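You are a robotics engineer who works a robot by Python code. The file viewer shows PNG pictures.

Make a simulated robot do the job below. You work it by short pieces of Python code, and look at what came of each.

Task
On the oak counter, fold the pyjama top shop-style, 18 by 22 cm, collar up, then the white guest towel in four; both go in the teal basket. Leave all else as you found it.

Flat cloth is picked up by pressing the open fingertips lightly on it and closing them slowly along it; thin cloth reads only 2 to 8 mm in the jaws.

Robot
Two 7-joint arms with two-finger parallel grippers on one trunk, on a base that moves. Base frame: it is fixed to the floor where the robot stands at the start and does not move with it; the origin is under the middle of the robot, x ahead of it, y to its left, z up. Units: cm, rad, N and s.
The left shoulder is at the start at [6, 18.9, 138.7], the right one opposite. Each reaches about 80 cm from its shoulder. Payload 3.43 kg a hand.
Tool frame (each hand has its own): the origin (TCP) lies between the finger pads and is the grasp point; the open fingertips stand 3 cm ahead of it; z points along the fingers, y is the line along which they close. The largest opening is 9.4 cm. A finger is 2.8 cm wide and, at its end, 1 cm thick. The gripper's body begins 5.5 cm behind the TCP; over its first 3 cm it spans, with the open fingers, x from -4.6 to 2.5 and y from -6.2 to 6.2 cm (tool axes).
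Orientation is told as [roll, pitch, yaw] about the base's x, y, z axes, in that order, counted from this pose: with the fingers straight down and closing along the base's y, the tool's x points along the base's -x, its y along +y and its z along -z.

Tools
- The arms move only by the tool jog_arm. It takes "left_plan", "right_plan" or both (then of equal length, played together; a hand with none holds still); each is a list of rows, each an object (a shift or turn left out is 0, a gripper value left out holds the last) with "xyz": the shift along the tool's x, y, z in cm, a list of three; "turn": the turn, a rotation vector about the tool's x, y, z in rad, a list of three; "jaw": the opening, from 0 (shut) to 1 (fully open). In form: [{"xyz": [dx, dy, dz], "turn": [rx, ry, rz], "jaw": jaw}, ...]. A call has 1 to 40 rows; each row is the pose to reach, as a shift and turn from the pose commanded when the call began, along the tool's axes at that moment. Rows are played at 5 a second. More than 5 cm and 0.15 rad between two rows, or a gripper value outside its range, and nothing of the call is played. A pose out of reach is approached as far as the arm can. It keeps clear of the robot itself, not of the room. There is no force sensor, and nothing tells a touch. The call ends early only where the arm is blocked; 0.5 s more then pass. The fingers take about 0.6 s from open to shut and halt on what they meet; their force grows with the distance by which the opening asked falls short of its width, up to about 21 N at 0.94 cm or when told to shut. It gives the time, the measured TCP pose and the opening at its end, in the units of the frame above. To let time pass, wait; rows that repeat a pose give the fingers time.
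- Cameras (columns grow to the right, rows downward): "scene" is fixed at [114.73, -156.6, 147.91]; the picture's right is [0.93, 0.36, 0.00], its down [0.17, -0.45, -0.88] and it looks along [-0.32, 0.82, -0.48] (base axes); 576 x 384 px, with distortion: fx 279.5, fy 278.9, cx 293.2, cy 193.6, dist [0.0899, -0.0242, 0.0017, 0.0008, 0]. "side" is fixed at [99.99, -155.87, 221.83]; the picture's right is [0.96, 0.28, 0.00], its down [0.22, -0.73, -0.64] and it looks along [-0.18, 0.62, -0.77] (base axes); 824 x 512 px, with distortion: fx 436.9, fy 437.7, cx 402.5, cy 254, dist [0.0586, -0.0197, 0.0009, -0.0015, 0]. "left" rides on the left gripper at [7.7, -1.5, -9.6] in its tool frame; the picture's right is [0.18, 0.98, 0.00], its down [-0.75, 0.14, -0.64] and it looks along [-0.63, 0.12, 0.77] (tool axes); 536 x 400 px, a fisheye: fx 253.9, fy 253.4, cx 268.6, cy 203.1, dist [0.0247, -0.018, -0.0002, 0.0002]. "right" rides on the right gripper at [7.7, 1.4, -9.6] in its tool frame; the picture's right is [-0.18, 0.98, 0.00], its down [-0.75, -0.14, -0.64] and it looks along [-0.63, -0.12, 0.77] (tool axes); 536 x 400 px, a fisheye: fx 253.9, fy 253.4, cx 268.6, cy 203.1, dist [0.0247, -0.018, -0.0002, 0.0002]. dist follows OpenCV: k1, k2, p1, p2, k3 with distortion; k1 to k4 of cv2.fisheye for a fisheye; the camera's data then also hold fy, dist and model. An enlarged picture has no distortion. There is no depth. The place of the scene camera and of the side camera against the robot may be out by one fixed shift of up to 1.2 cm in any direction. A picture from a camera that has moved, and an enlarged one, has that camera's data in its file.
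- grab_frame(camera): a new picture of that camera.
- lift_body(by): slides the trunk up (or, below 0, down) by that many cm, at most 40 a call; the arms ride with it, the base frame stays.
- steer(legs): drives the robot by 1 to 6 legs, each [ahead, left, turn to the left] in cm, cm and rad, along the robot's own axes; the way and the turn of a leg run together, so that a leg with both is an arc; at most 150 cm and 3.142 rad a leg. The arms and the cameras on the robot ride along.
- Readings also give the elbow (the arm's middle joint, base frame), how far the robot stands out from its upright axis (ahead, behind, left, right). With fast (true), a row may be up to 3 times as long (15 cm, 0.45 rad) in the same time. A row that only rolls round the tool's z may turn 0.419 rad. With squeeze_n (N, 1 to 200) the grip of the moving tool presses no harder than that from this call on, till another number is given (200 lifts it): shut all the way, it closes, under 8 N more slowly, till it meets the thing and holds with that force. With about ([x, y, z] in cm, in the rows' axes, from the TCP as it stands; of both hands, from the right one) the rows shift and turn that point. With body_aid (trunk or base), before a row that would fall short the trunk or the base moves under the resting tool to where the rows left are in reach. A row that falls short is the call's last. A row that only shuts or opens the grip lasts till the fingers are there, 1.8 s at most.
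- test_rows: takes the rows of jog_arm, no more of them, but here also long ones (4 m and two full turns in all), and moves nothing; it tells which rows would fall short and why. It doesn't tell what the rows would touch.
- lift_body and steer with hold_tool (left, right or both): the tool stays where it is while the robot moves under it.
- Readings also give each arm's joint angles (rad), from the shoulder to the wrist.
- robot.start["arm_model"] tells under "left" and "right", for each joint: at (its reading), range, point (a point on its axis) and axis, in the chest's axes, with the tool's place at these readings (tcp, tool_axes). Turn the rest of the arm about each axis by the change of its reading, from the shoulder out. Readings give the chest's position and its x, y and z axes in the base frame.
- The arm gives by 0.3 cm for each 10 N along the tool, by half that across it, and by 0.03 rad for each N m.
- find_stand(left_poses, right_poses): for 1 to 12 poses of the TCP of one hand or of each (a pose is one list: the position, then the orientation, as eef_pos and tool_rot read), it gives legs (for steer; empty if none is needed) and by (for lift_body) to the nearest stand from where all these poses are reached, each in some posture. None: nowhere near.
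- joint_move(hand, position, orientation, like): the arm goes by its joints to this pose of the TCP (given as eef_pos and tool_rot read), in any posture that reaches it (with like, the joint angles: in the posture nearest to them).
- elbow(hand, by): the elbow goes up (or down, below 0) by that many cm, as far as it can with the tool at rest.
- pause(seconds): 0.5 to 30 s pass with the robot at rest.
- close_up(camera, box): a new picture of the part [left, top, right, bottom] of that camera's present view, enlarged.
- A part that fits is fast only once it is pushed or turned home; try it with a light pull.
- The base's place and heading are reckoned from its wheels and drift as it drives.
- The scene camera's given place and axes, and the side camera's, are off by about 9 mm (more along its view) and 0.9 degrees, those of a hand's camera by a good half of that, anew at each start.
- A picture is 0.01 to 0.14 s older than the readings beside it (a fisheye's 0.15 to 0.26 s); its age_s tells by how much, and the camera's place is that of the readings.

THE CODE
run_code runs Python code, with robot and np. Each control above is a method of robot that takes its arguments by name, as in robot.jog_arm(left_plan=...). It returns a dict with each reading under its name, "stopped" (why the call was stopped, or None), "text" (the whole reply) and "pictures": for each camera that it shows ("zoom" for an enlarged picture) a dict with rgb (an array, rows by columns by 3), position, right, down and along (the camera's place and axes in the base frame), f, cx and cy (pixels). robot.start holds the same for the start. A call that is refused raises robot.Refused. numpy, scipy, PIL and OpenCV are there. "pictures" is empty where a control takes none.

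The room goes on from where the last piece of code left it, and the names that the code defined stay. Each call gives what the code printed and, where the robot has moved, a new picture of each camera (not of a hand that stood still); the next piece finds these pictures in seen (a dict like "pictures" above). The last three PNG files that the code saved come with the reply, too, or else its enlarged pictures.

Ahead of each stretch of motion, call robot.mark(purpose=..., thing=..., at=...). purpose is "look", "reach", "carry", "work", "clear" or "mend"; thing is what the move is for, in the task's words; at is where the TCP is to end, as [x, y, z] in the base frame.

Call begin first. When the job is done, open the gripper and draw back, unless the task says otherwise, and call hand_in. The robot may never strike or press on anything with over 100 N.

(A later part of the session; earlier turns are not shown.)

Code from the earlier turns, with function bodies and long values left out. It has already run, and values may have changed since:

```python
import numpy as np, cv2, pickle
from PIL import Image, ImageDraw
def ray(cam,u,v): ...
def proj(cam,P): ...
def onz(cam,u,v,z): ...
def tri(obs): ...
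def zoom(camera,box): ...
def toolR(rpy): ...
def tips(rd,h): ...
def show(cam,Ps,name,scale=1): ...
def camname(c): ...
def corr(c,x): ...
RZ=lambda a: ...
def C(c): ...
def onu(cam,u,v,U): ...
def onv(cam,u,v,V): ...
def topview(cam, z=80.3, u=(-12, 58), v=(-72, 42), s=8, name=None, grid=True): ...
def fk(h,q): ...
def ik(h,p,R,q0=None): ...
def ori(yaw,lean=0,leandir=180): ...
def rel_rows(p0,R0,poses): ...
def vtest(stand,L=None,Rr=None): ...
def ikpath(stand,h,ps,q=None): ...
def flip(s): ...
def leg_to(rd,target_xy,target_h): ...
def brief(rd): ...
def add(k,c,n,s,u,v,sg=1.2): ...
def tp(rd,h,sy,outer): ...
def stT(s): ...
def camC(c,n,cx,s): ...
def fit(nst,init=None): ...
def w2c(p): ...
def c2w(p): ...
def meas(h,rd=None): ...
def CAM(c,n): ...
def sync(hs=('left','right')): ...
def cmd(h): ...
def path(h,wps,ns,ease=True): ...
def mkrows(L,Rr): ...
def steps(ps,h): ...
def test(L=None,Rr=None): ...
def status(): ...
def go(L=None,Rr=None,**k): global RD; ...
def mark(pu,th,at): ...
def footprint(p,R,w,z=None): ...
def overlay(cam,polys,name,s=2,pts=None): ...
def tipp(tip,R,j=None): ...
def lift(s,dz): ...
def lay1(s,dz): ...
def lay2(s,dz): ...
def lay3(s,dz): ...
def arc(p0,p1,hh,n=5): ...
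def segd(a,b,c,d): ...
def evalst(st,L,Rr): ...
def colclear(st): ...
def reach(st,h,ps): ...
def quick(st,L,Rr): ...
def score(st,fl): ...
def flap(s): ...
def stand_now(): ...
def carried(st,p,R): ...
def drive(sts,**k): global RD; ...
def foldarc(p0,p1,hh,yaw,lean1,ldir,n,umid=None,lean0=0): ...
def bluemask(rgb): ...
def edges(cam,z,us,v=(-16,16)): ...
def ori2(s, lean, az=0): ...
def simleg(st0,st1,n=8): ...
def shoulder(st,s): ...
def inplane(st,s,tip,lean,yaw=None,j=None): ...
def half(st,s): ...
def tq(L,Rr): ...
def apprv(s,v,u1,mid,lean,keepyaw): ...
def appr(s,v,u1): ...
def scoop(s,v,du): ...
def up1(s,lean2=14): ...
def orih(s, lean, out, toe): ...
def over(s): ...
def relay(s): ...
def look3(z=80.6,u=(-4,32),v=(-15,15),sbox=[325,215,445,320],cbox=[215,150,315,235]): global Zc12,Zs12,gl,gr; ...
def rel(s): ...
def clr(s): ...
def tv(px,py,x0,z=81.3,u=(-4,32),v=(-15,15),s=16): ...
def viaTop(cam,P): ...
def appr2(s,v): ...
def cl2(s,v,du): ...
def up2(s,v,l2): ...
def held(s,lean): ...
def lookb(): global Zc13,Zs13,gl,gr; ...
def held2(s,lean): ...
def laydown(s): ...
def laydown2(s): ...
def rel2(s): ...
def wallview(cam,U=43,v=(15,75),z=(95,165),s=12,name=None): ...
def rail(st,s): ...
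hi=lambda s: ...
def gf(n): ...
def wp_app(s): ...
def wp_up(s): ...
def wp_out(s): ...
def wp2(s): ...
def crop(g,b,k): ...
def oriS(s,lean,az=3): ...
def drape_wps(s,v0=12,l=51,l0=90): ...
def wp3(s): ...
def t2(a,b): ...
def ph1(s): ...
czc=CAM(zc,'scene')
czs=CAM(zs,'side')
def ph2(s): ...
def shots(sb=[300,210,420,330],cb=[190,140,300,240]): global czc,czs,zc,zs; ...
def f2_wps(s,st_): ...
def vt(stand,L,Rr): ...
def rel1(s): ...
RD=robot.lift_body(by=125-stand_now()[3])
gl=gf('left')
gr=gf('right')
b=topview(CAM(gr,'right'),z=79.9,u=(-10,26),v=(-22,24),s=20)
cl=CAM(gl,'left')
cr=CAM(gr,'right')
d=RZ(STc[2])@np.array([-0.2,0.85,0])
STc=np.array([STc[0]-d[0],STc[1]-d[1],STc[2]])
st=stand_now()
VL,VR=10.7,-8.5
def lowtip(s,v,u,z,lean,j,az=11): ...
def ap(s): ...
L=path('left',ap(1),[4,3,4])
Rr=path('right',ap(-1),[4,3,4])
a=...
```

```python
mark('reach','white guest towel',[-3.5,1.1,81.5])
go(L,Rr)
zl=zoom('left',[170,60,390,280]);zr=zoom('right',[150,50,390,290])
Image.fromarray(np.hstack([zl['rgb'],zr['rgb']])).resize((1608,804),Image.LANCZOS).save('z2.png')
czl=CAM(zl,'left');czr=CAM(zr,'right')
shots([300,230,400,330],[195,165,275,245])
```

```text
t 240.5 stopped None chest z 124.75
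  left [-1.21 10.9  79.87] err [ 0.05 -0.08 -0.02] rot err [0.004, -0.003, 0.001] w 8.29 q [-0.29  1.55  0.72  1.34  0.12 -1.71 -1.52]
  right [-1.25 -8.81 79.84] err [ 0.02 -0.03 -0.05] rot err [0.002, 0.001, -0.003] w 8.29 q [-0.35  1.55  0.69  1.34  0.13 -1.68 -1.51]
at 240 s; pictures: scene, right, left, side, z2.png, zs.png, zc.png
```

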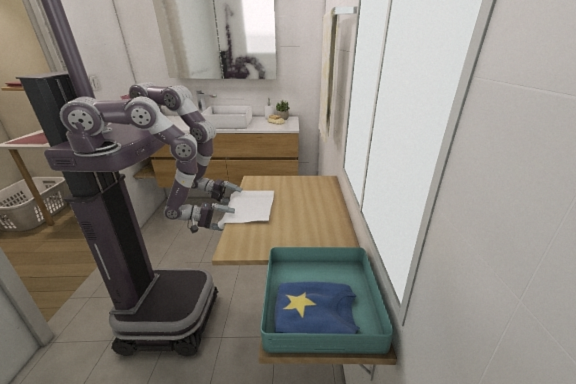

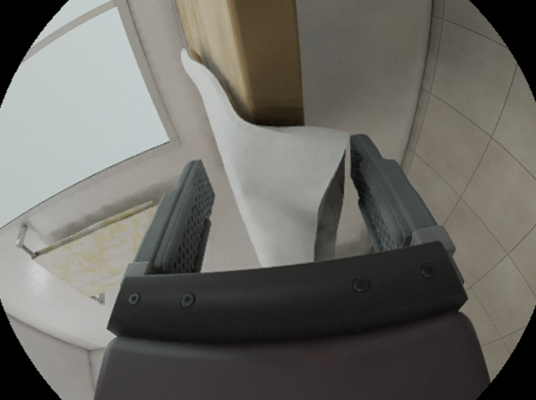

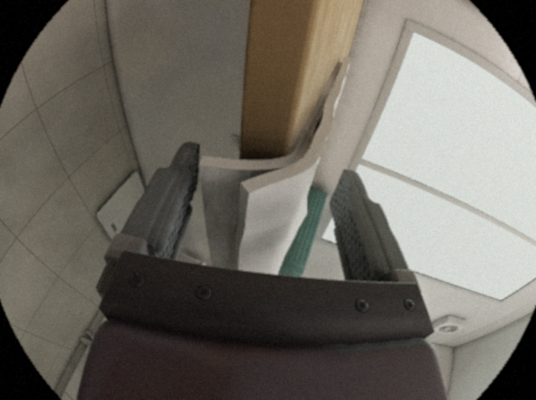

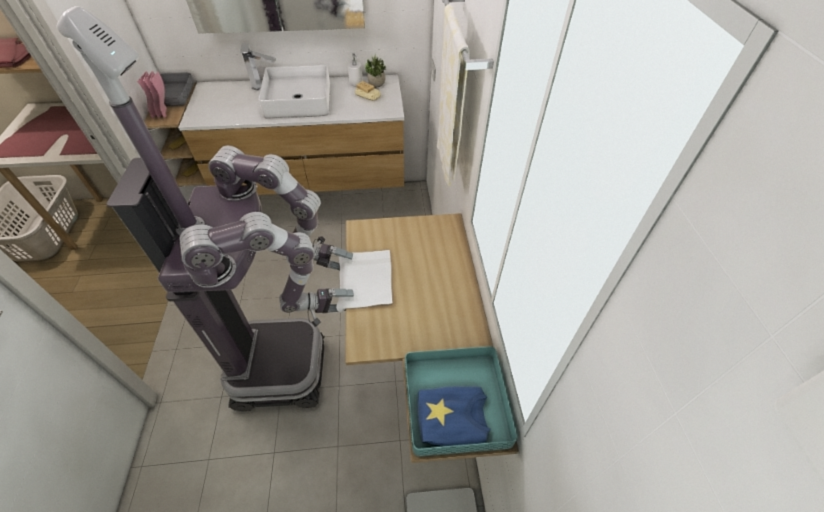

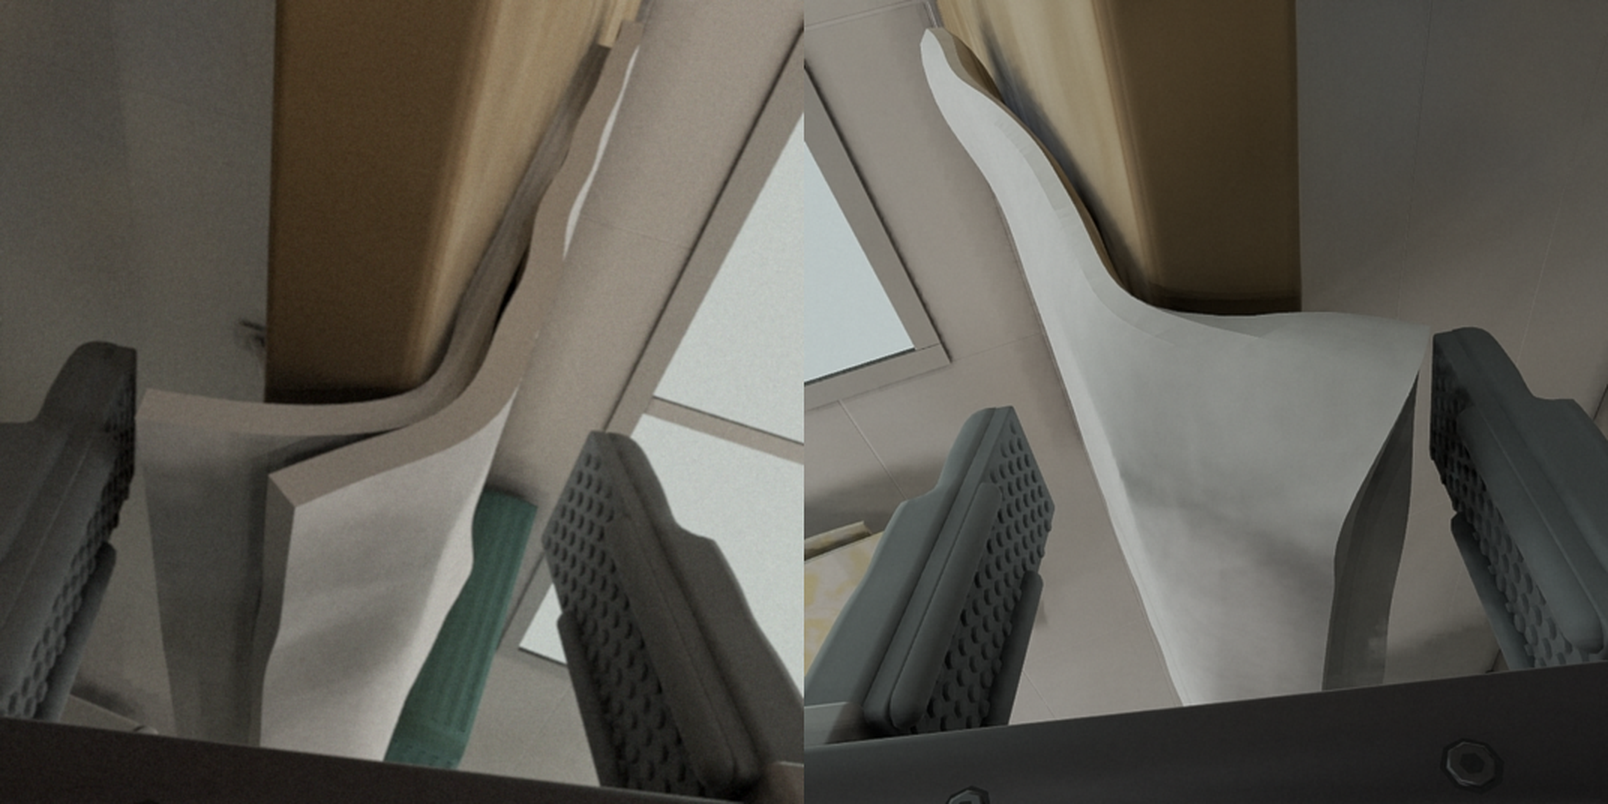

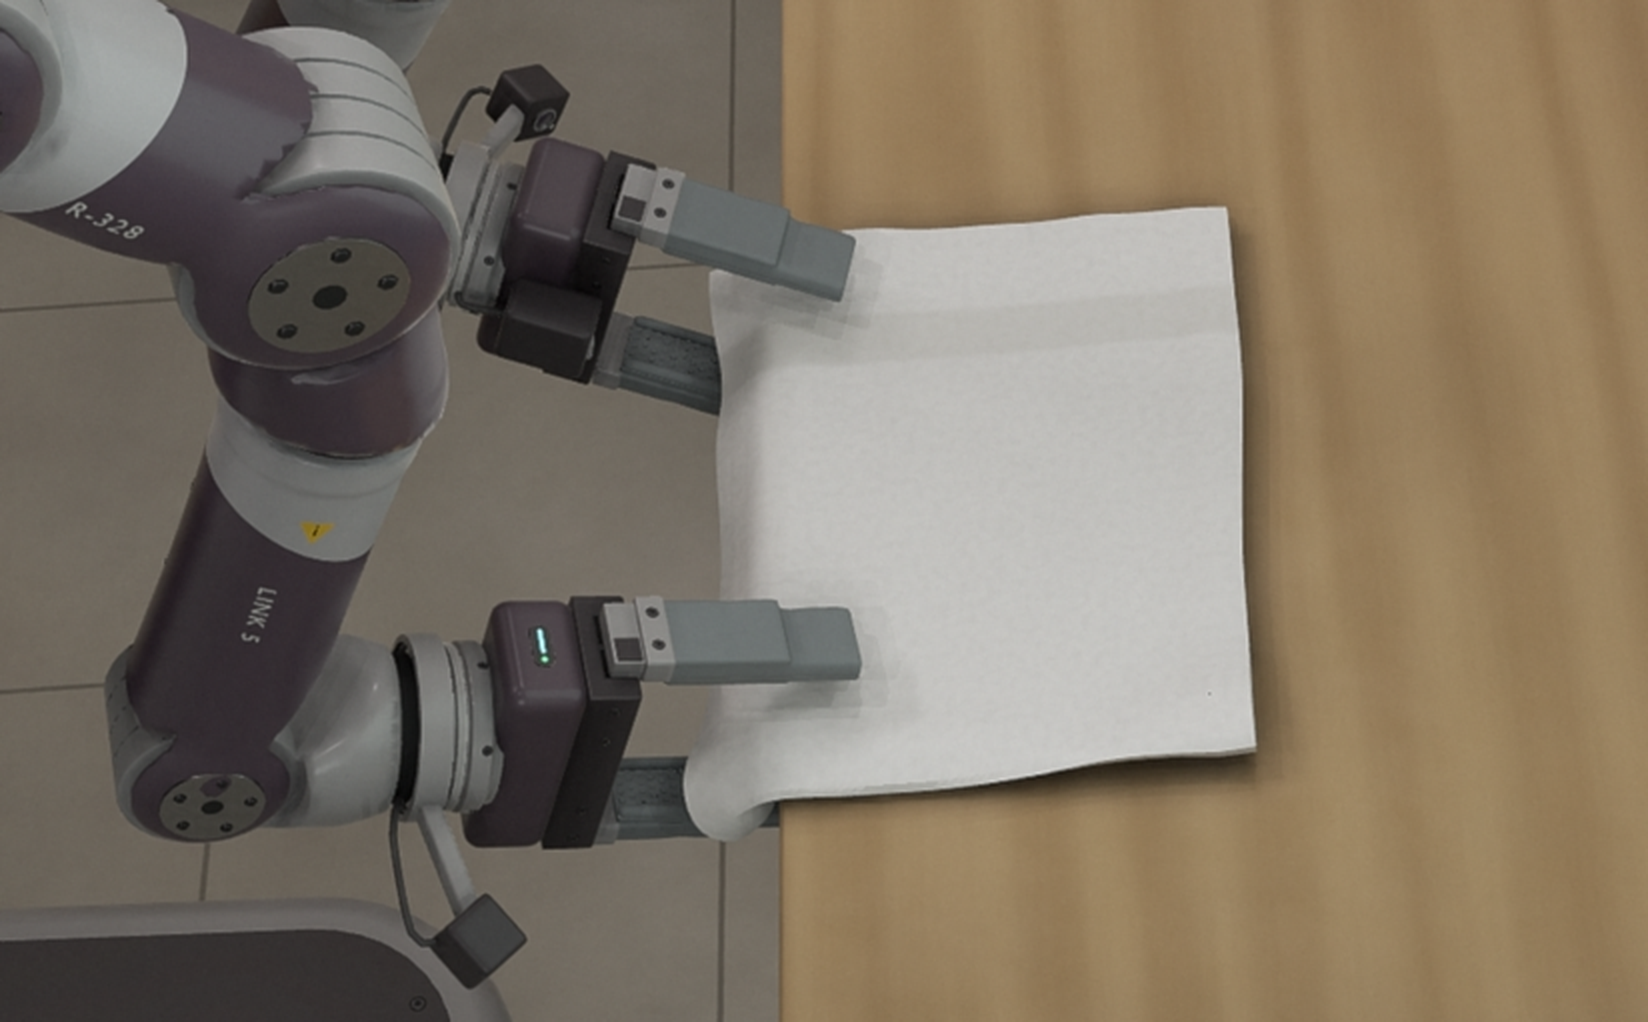

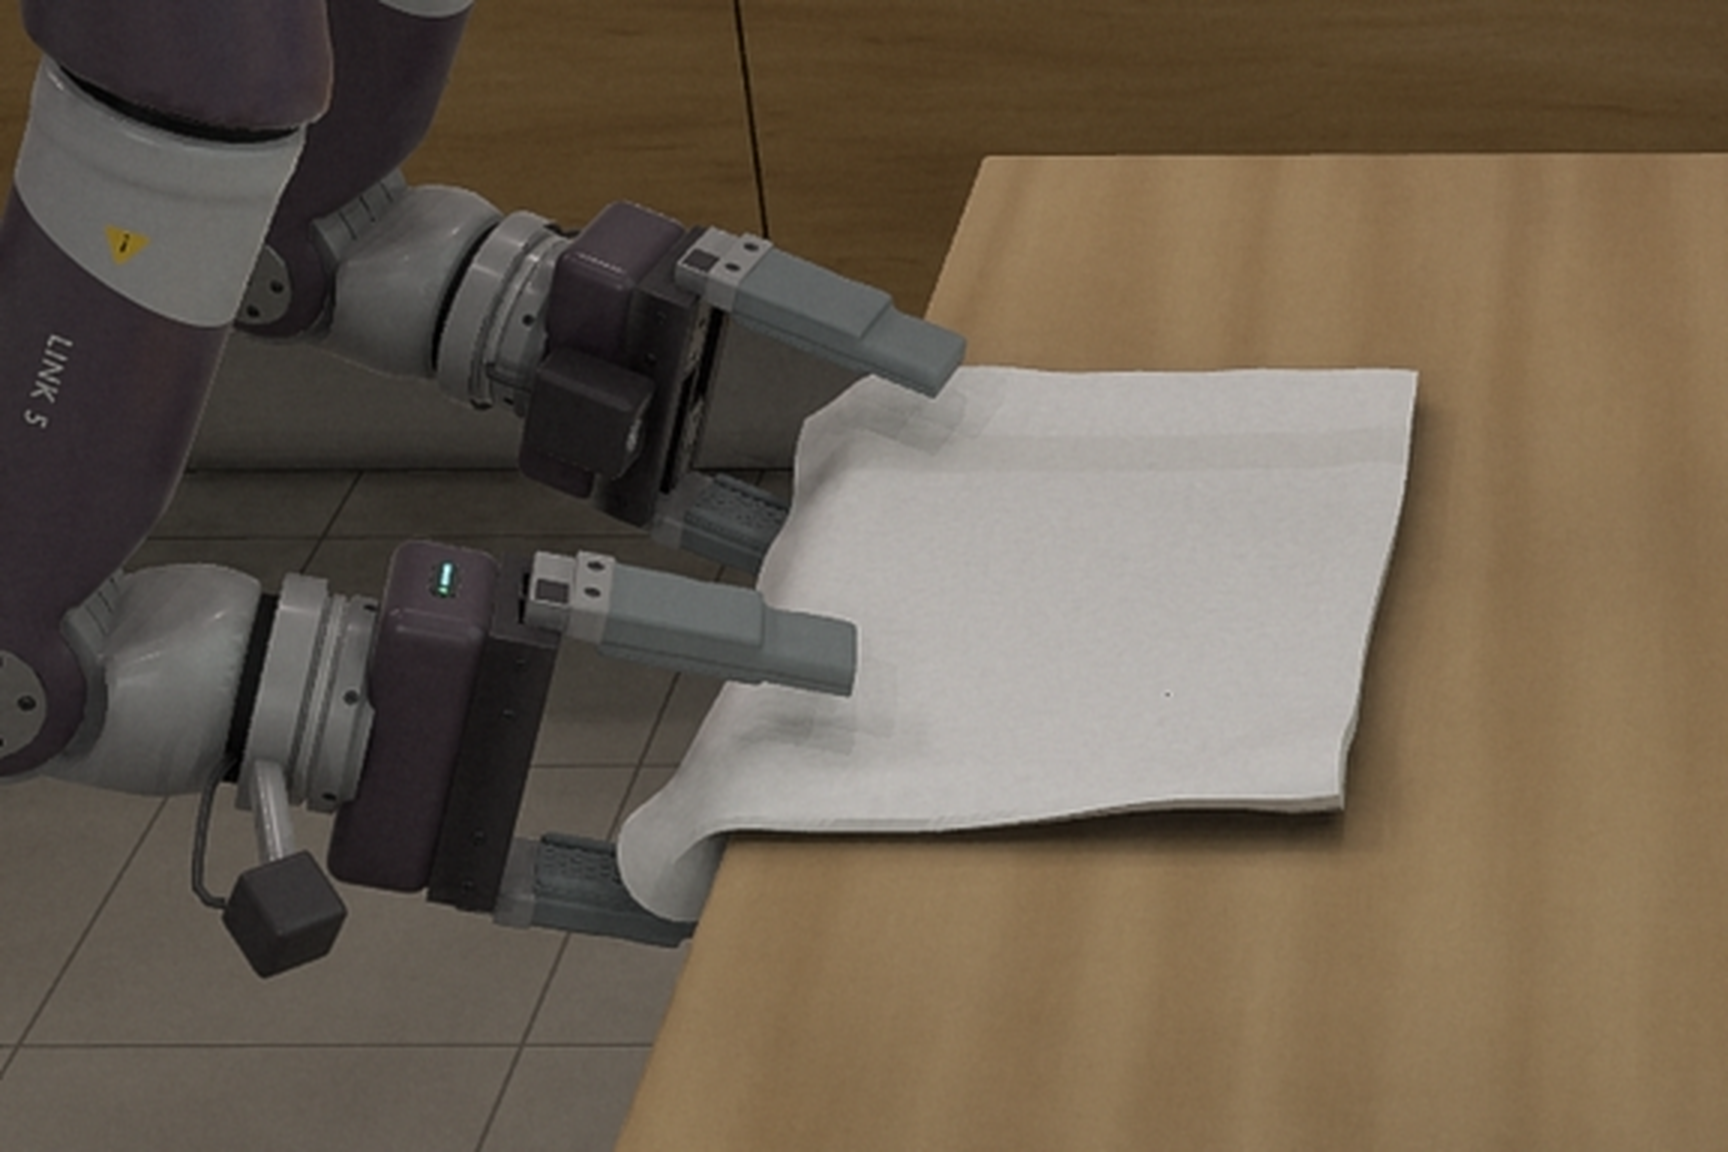

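```python
k=1/1.5
print('lower layer corner',[onv(czl,x*k,y*k,13.3).round(2) for x,y in[(147,390),(138,418),(300,420),(410,410),(470,335),(603,45)]])
print('top layer corner',[onv(czl,x*k,y*k,14.1).round(2) for x,y in[(271,475),(295,505),(440,440),(500,370),(634,24)]])
print('counter bottom edge',[onz(czl,x*k,y*k,77.7).round(2) for x,y in[(276,10),(267,380)]],'top',[onz(czl,x*k,y*k,79.9).round(2) for x,y in[(480,10),(405,360)]])
print('R counter bottom edge',[onz(czr,(x-804)*k,y*k,77.7).round(2) for x,y in[(1295,10),(1302,300)]],'top',[onz(czr,(x-804)*k,y*k,79.9).round(2) for x,y in[(1085,10),(1160,280)]])
print('lower edge by L at v',[(v,onv(czl,x*k,y*k,v).round(2)) for (x,y),v in[((150,530),10),((165,650),6)]])
print('R cone', [onv(czr,(1428-804)*k,327*k,v).round(2) for v in(-9,-10,-11)])
print('cone by fixed',t2((725,842),(680,921)),t2((684,780),(617,848)))
print('upper tips',t2((850,267),(950,365)),t2((861,655),(855,668)))
```

```text
lower layer corner [array([-1.93, 13.3 , 76.7 ]), array([-2.48, 13.3 , 76.9 ]), array([-1.46, 13.3 , 78.81]), array([-0.49, 13.3 , 80.11]), array([ 1.76, 13.3 , 80.39]), array([18.1 , 13.3 , 80.01])]
top layer corner [array([-3.33, 14.1 , 79.21]), array([-3.63, 14.1 , 79.64]), array([-1.8 , 14.1 , 80.79]), array([-0.02, 14.1 , 81.13]), array([17.64, 14.1 , 80.68])]
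counter bottom edge [array([-0.34, 17.72, 77.7 ]), array([-0.12, 12.61, 77.7 ])] top [array([-0.55, 18.24, 79.9 ]), array([-0.56, 14.15, 79.9 ])]
R counter bottom edge [array([  0.52, -15.42,  77.7 ]), array([  0.41, -11.35,  77.7 ])] top [array([  2.88, -15.44,  79.9 ]), array([  1.23, -12.01,  79.9 ])]
lower edge by L at v [(10, array([-1.81, 10.  , 76.39])), (6, array([-1.77,  6.  , 76.37]))]
R cone [array([ 1.45, -9.  , 74.29]), array([  0.28, -10.  ,  75.16]), array([ -0.89, -11.  ,  76.03])]
cone by fixed (array([ -2.4 , -11.71,  76.37]), [0.2, 0.2]) (array([ -4.12, -10.  ,  77.98]), [0.17, 0.17])
upper tips (array([ 2.99, 10.36, 83.57]), [0.08, 0.08]) (array([ 3.22, -8.56, 83.36]), [0.07, 0.07])
at 240 s; pictures: none, as the robot has not moved
```

```python
def sc(s):
    v=VL if s>0 else VR
    return [lowtip(s,v,-0.05,75.7,71,0.80),lowtip(s,v+0.1*s,-1.15,76.9,71,0.66),lowtip(s,v+0.1*s,-1.7,78.5,70,0.44),lowtip(s,v,-1.45,79.9,69,0.22),
            tipp([-1.05,v,80.75],ori2(s,68,11),0.0),tipp([-1.0,v,80.85],ori2(s,67.5,11),0.0)]
L=path('left',sc(1),[2,3,3,3,3,2]);Rr=path('right',sc(-1),[2,3,3,3,3,2])
for a in L:
    R=a[1];up=R[:,1] if R[2,1]>0 else -R[:,1];t=a[0]+3*R[:,2];print((t-up*4.7*a[2]).round(1),(t+up*4.7*a[2]).round(1))
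if test(L,Rr):
    go(L,Rr,squeeze_n=13)
    zl=zoom('left',[200,60,370,230]);zr=zoom('right',[170,50,360,240])
    Image.fromarray(np.hstack([zl['rgb'],zr['rgb']])).resize((1608,804),Image.LANCZOS).save('z2.png')
    czl=CAM(zl,'left');czr=CAM(zr,'right')
    shots([300,230,400,330],[195,165,275,245])
```

```text
[ 0.1 10.7 75.3] [ 2.7 10.2 82.8]
[-0.1 10.7 75.7] [ 2.4 10.2 82.8]
[-0.4 10.7 76.1] [ 1.9 10.3 82.8]
[-0.8 10.8 76.5] [ 1.3 10.4 82.8]
[-1.2 10.8 76.9] [ 0.8 10.4 82.8]
[-1.4 10.8 77.4] [ 0.4 10.5 82.6]
[-1.6 10.8 78. ] [-0.  10.5 82.5]
[-1.7 10.8 78.5] [-0.3 10.5 82.4]
[-1.6 10.8 79. ] [-0.5 10.5 82.2]
[-1.6 10.7 79.5] [-0.6 10.5 82.1]
[-1.5 10.7 79.9] [-0.7 10.6 81.8]
[-1.3 10.7 80.2] [-0.8 10.6 81.5]
[-1.2 10.7 80.5] [-0.9 10.7 81.1]
[-1.  10.7 80.8] [-1.  10.7 80.8]
[-1.  10.7 80.8] [-1.  10.7 80.8]
[-1.  10.7 80.8] [-1.  10.7 80.8]
left 16 rows, max step (0.54, 0.006)
right 16 rows, max step (0.54, 0.006)
every row is in reach
t 244.2 stopped None chest z 124.75
  left [-3.68 11.14 81.97] err [ 0.04 -0.09 -0.03] rot err [-0.003, 0.003, 0.001] w 0.8 q [-0.32  1.43  0.79  1.49  0.14 -1.74 -1.49]
  right [-3.72 -9.1  81.93] err [-0.   -0.07 -0.07] rot err [0.005, -0.003, -0.001] w 0.7 q [-0.37  1.44  0.76  1.48  0.15 -1.72 -1.49]
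at 244 s; pictures: scene, right, left, side, z2.png, zs.png, zc.png
```

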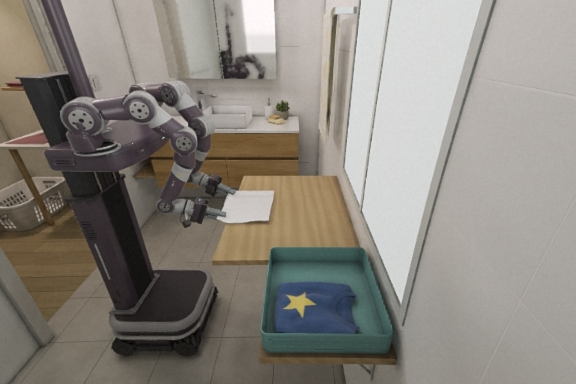

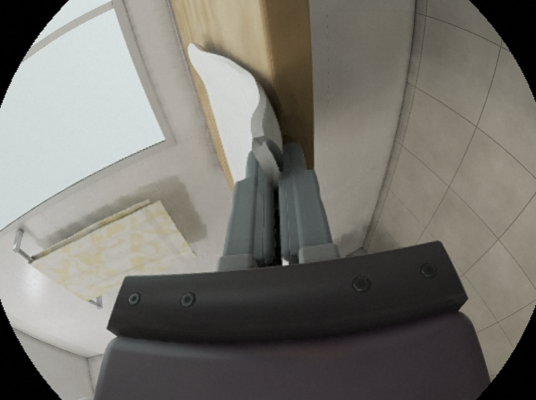

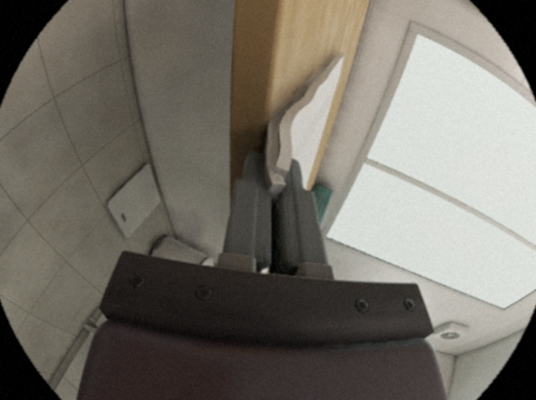

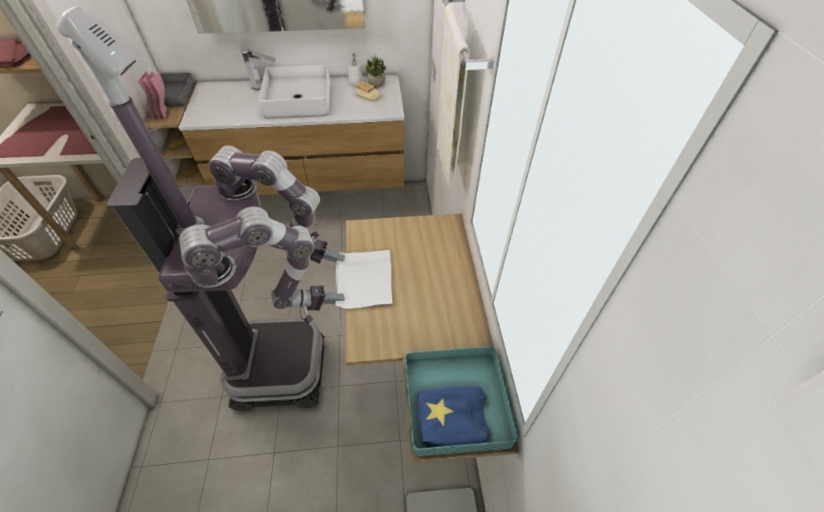

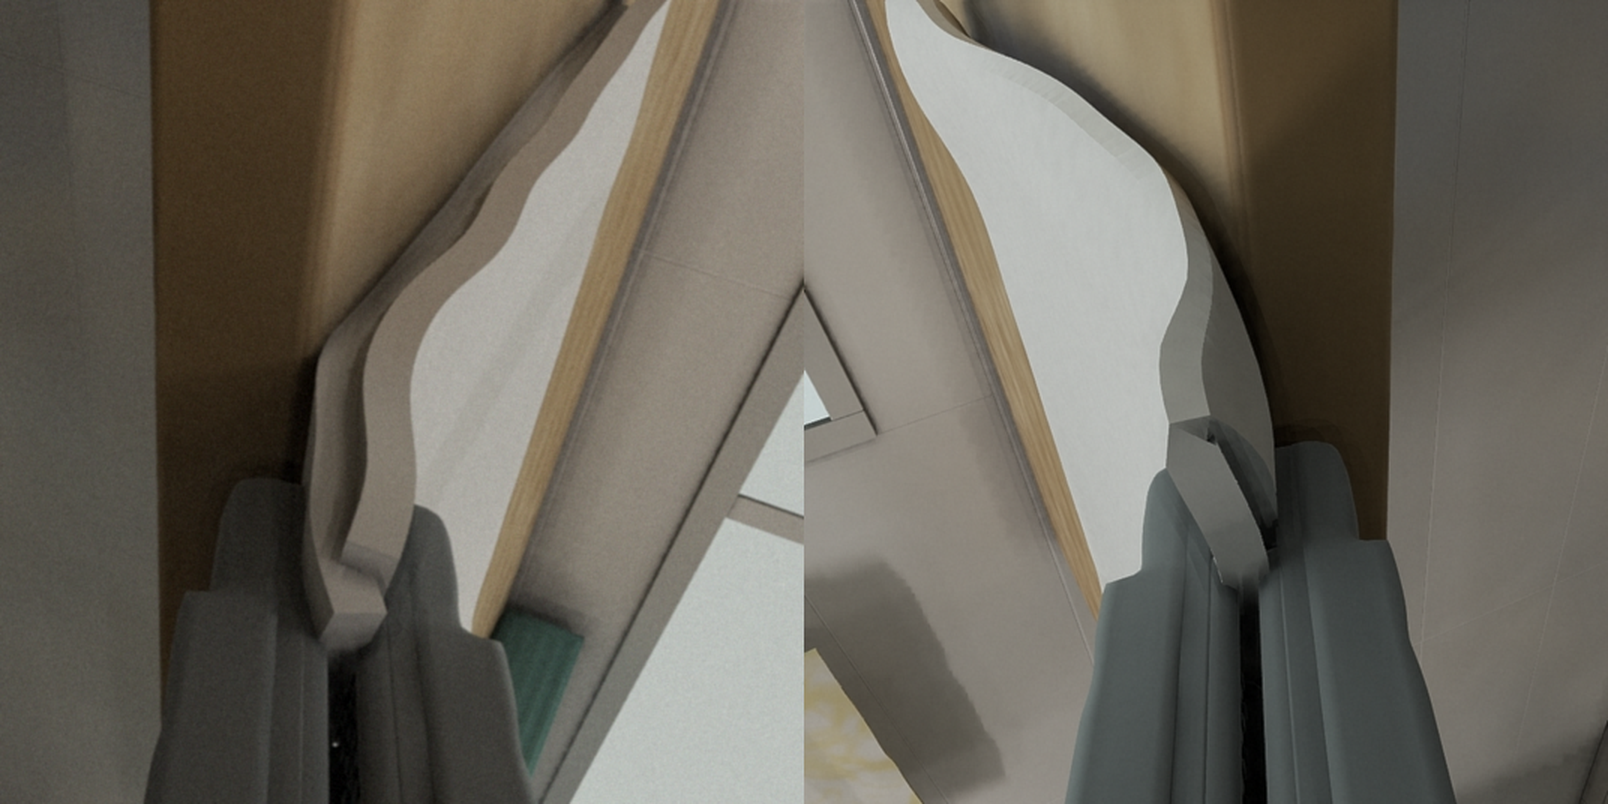

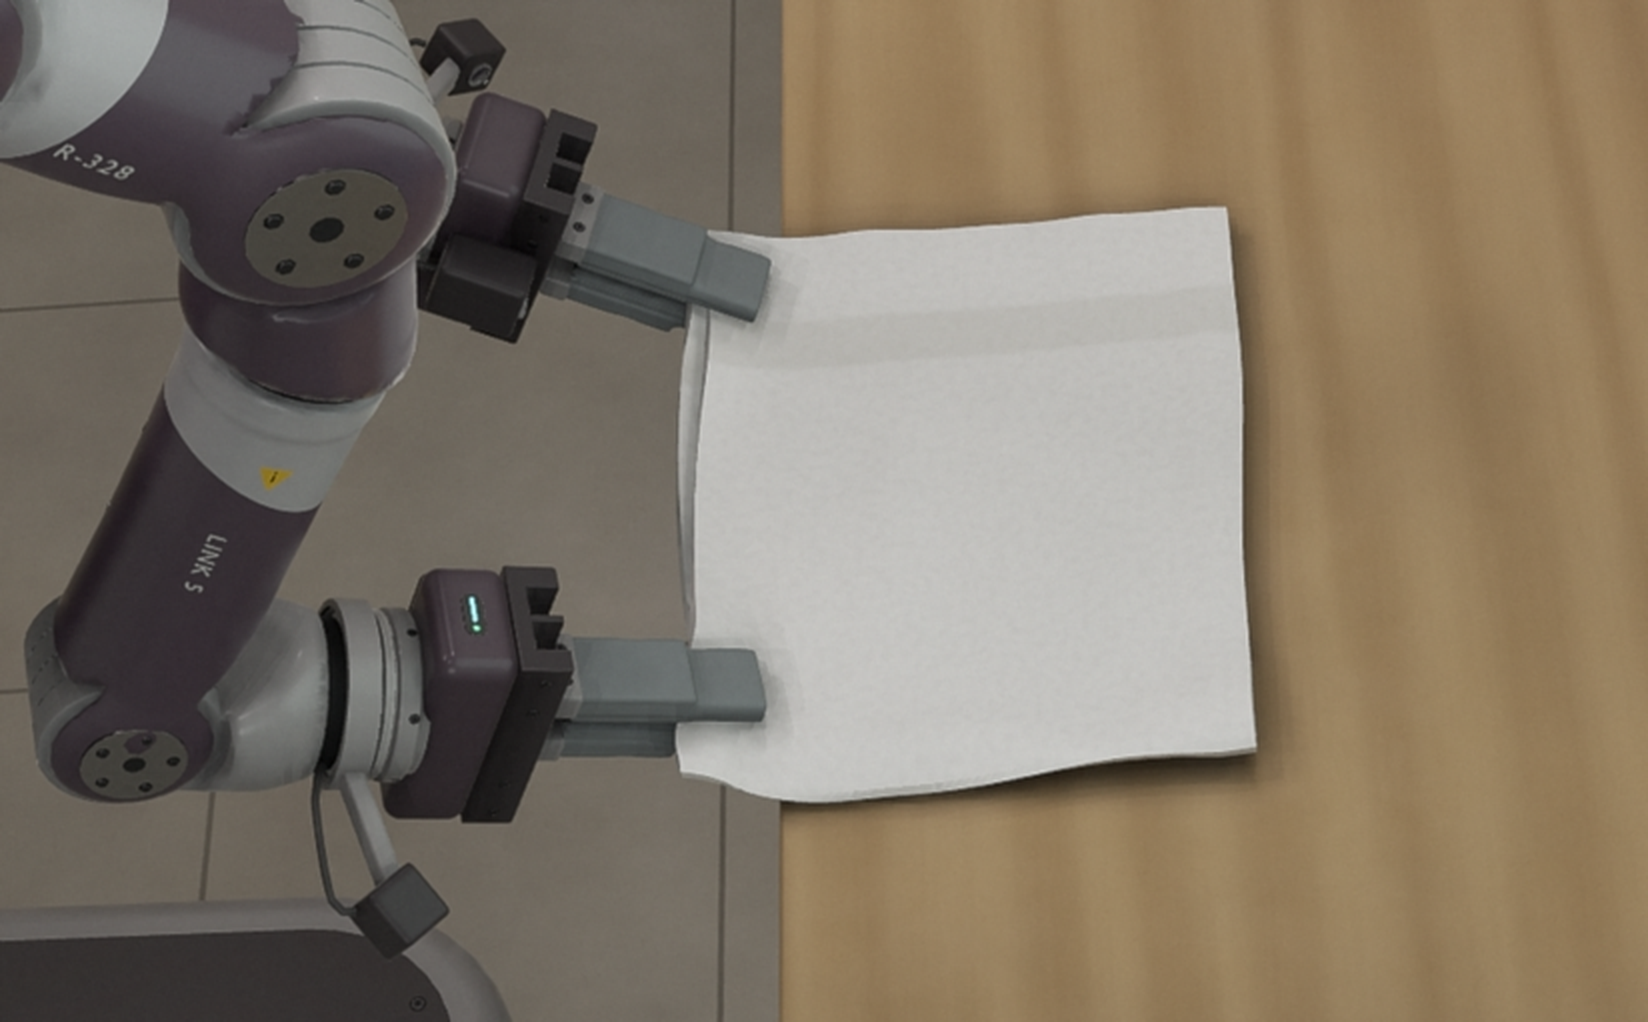

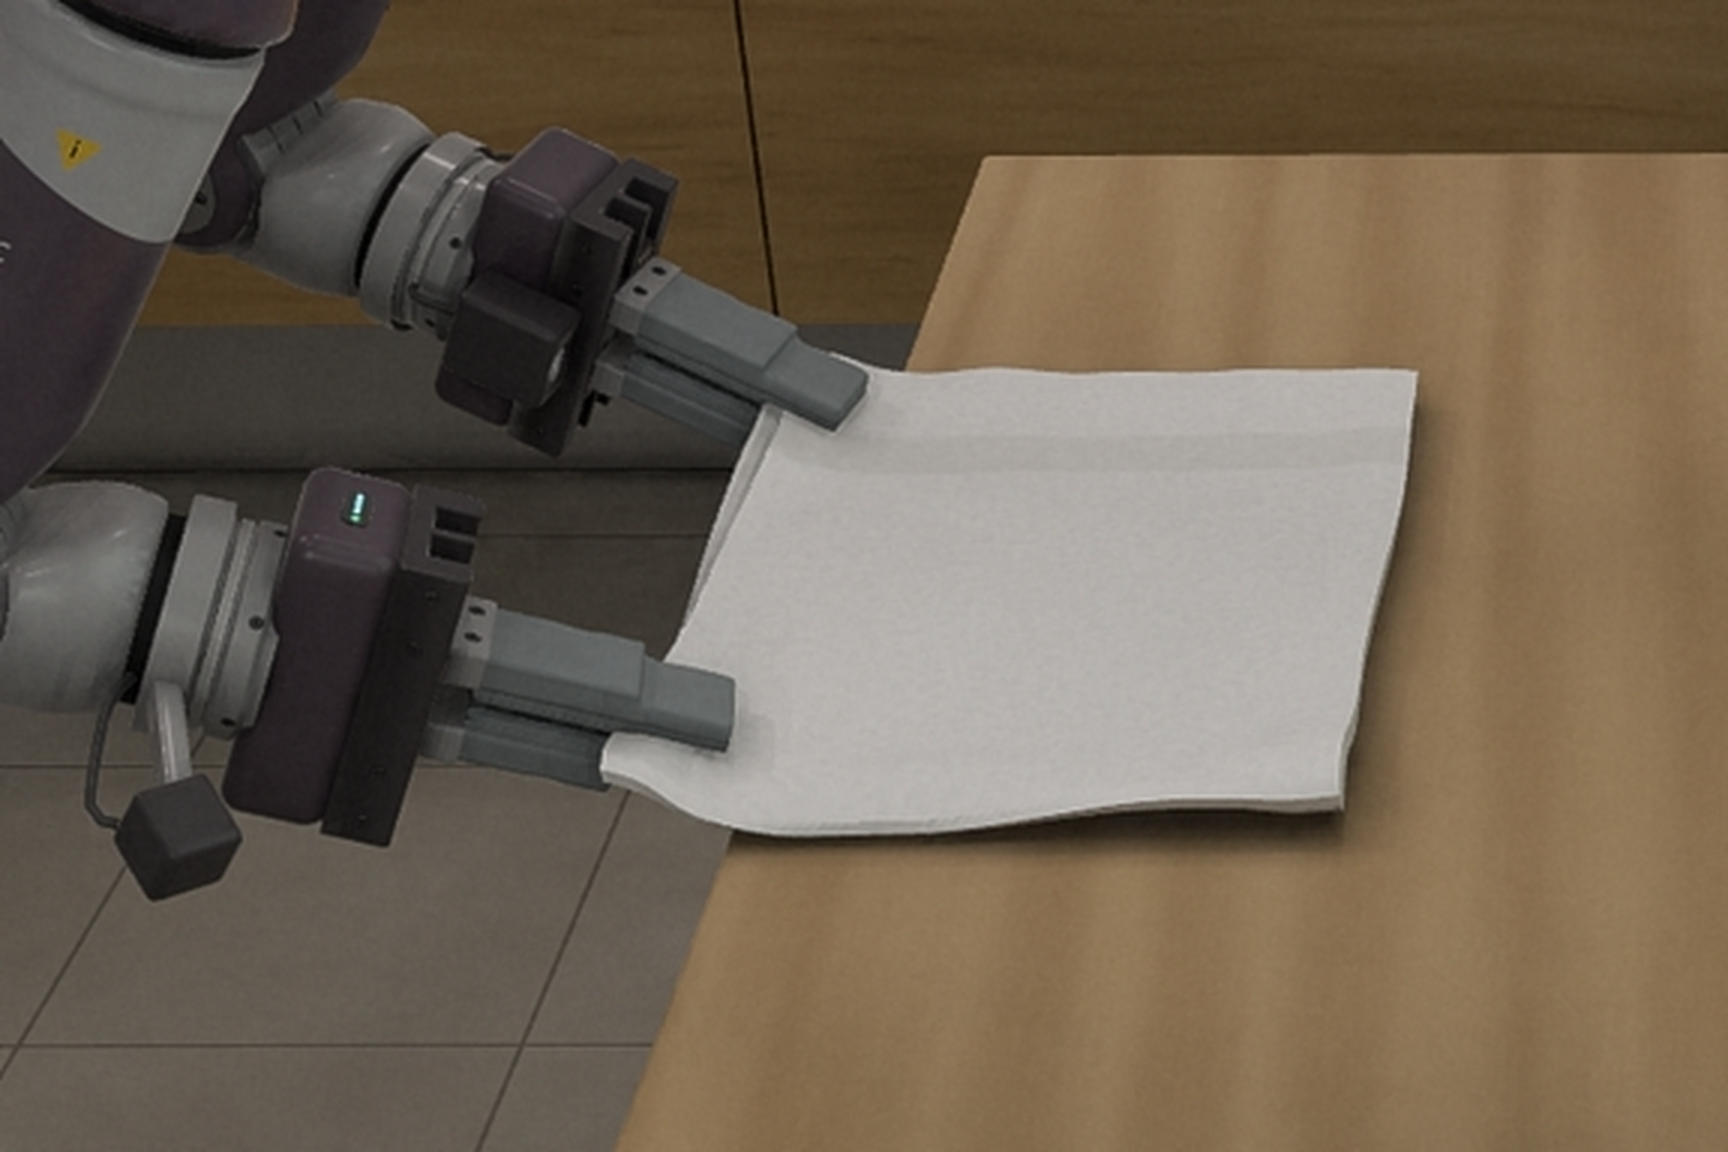

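```python
st=stand_now()
def f2(s):
    v=VL if s>0 else VR
    de=0.15 if s>0 else -0.25
    dz=0.1 if s>0 else 0
    return [inplane(st,s,[0.1,v,84.0],52),inplane(st,s,[2.8,v,87.0],33),inplane(st,s,[7.2,v,88.1],14),
            inplane(st,s,[11.3+de/2,v,86.5],-1,-96*s),inplane(st,s,[14.3+de,v,83.3+dz],-9,-91*s)]
L=path('left',f2(1),[4,4,4,4,4]);Rr=path('right',f2(-1),[4,4,4,4,4])
test(L,Rr)
for h,ps in(('left',L),('right',Rr)):
    for o in ikpath(st,h,ps,np.array(RD[h+'_joint angles']))[1::2]: print(h,np.round(o[0],2),np.round(o[1],3))
```

```text
left 20 rows, max step (1.46, 0.083)
right 20 rows, max step (1.46, 0.083)
left hand would fall short: row 20 (row 20: joint 6 at its end (1 is at the shoulder); short by 0.5 cm and 0.035 rad; no clear posture reaches the last pose from here; it does with the base 10.0 cm ahead and 0.0 to the left; it does with the tool turned by [0.227, -0.105, -0.035] rad about the base axes; with body_aid the robot looks for a place from which the rows are in reach)
right hand would fall short: row 20 (row 20: joint 6 at its end (1 is at the shoulder); short by 0.7 cm and 0.035 rad; no clear posture reaches the last pose from here; it does with the base 10.0 cm ahead and 0.0 to the left; it does with the tool turned by [0.105, -0.244, 0.0] rad about the base axes; with body_aid the robot looks for a place from which the rows are in reach)
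left [-0.25  1.29  0.78  1.64  0.06 -1.61 -1.54] 0.0
left [-0.21  1.13  0.73  1.79  0.   -1.41 -1.57] 0.0
left [-0.2   0.98  0.64  1.9   0.   -1.12 -1.57] 0.0
left [-0.19  0.89  0.52  1.93  0.   -0.77 -1.57] 0.0
left [-0.18  0.88  0.39  1.86  0.   -0.39 -1.57] 0.0
left [-0.17  0.94  0.26  1.71  0.04 -0.02 -1.61] 0.0
left [-0.16  1.06  0.17  1.52 -0.01  0.28 -1.52] 0.0
left [-0.15  1.23  0.07  1.29 -0.    0.58 -1.49] 0.0
left [-0.15  1.41 -0.02  1.05 -0.    0.79 -1.45] 0.0
left [-0.14  1.62 -0.21  0.93 -0.    0.93 -1.42] 0.606
right [-0.34  1.29  0.74  1.64  0.07 -1.57 -1.53] 0.0
right [-0.29  1.13  0.7   1.78 -0.   -1.37 -1.57] 0.0
right [-0.28  0.99  0.6   1.88 -0.   -1.07 -1.57] 0.0
right [-0.27  0.91  0.49  1.89 -0.   -0.72 -1.57] 0.0
right [-0.26  0.9   0.37  1.82 -0.01 -0.35 -1.56] 0.0
right [-0.25  0.96  0.27  1.64  0.05  0.02 -1.63] 0.001
right [-0.24  1.08  0.17  1.45 -0.01  0.32 -1.52] 0.0
right [-0.23  1.26  0.07  1.21  0.    0.62 -1.48] 0.0
right [-0.23  1.45 -0.02  0.96 -0.    0.84 -1.44] 0.0
right [-0.22  1.64 -0.22  0.9   0.    0.93 -1.4 ] 1.082
at 244 s; pictures: scene, side
```

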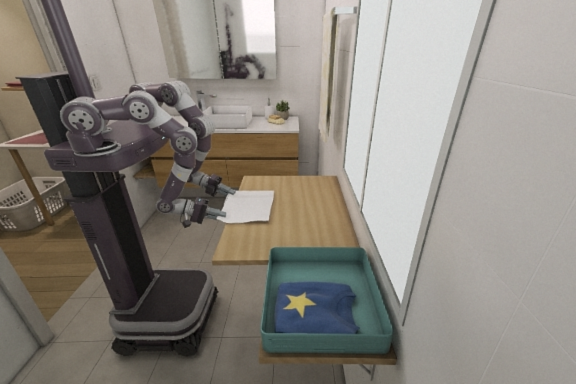

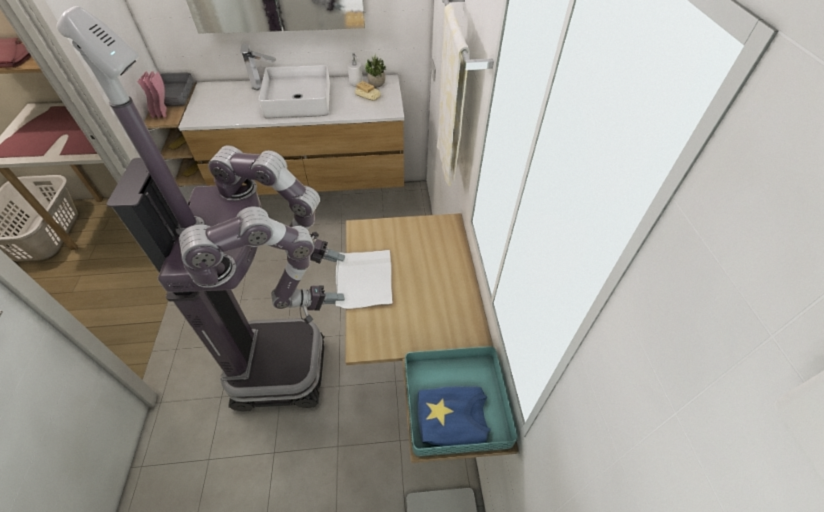

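```python
def f2(s):
    v=VL if s>0 else VR
    de=0.15 if s>0 else -0.25
    dz=0.1 if s>0 else 0
    return [inplane(st,s,[0.1,v,84.0],52),inplane(st,s,[2.8,v,87.0],33),inplane(st,s,[7.2,v,88.1],14),
            inplane(st,s,[11.3+de/2,v,86.5],1,-96*s),inplane(st,s,[14.1+de,v,83.3+dz],-4,-91*s)]
L=path('left',f2(1),[4,4,4,4,4]);Rr=path('right',f2(-1),[4,4,4,4,4])
mark('work','white guest towel',[14.2,1.1,86.3])
if test(L,Rr):
    go(L,Rr)
    zl=zoom('left',[120,40,400,280]);zr=zoom('right',[140,40,420,280])
    Image.fromarray(np.hstack([zl['rgb'],zr['rgb']])).resize((1608,804*zl['rgb'].shape[0]//536),Image.LANCZOS).save('z2.png')
    czl=CAM(zl,'left');czr=CAM(zr,'right')
    shots([330,230,420,320],[215,165,295,235])
```

```text
left 20 rows, max step (1.46, 0.083)
right 20 rows, max step (1.46, 0.083)
every row is in reach
t 248.9 stopped None chest z 124.77
  left [14.5  10.57 86.43] err [ 0.04 -0.09  0.04] rot err [0.005, -0.004, -0.001] w 0.73 q [-0.15  1.47 -0.02  0.96 -0.01  0.8  -1.4 ]
  right [14.05 -8.46 86.28] err [-0.    0.   -0.01] rot err [0.001, -0.006, 0.0] w 0.7 q [-0.21  1.51 -0.04  0.92  0.    0.82 -1.4 ]
at 249 s; pictures: scene, right, left, side, z2.png, zs.png, zc.png
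```

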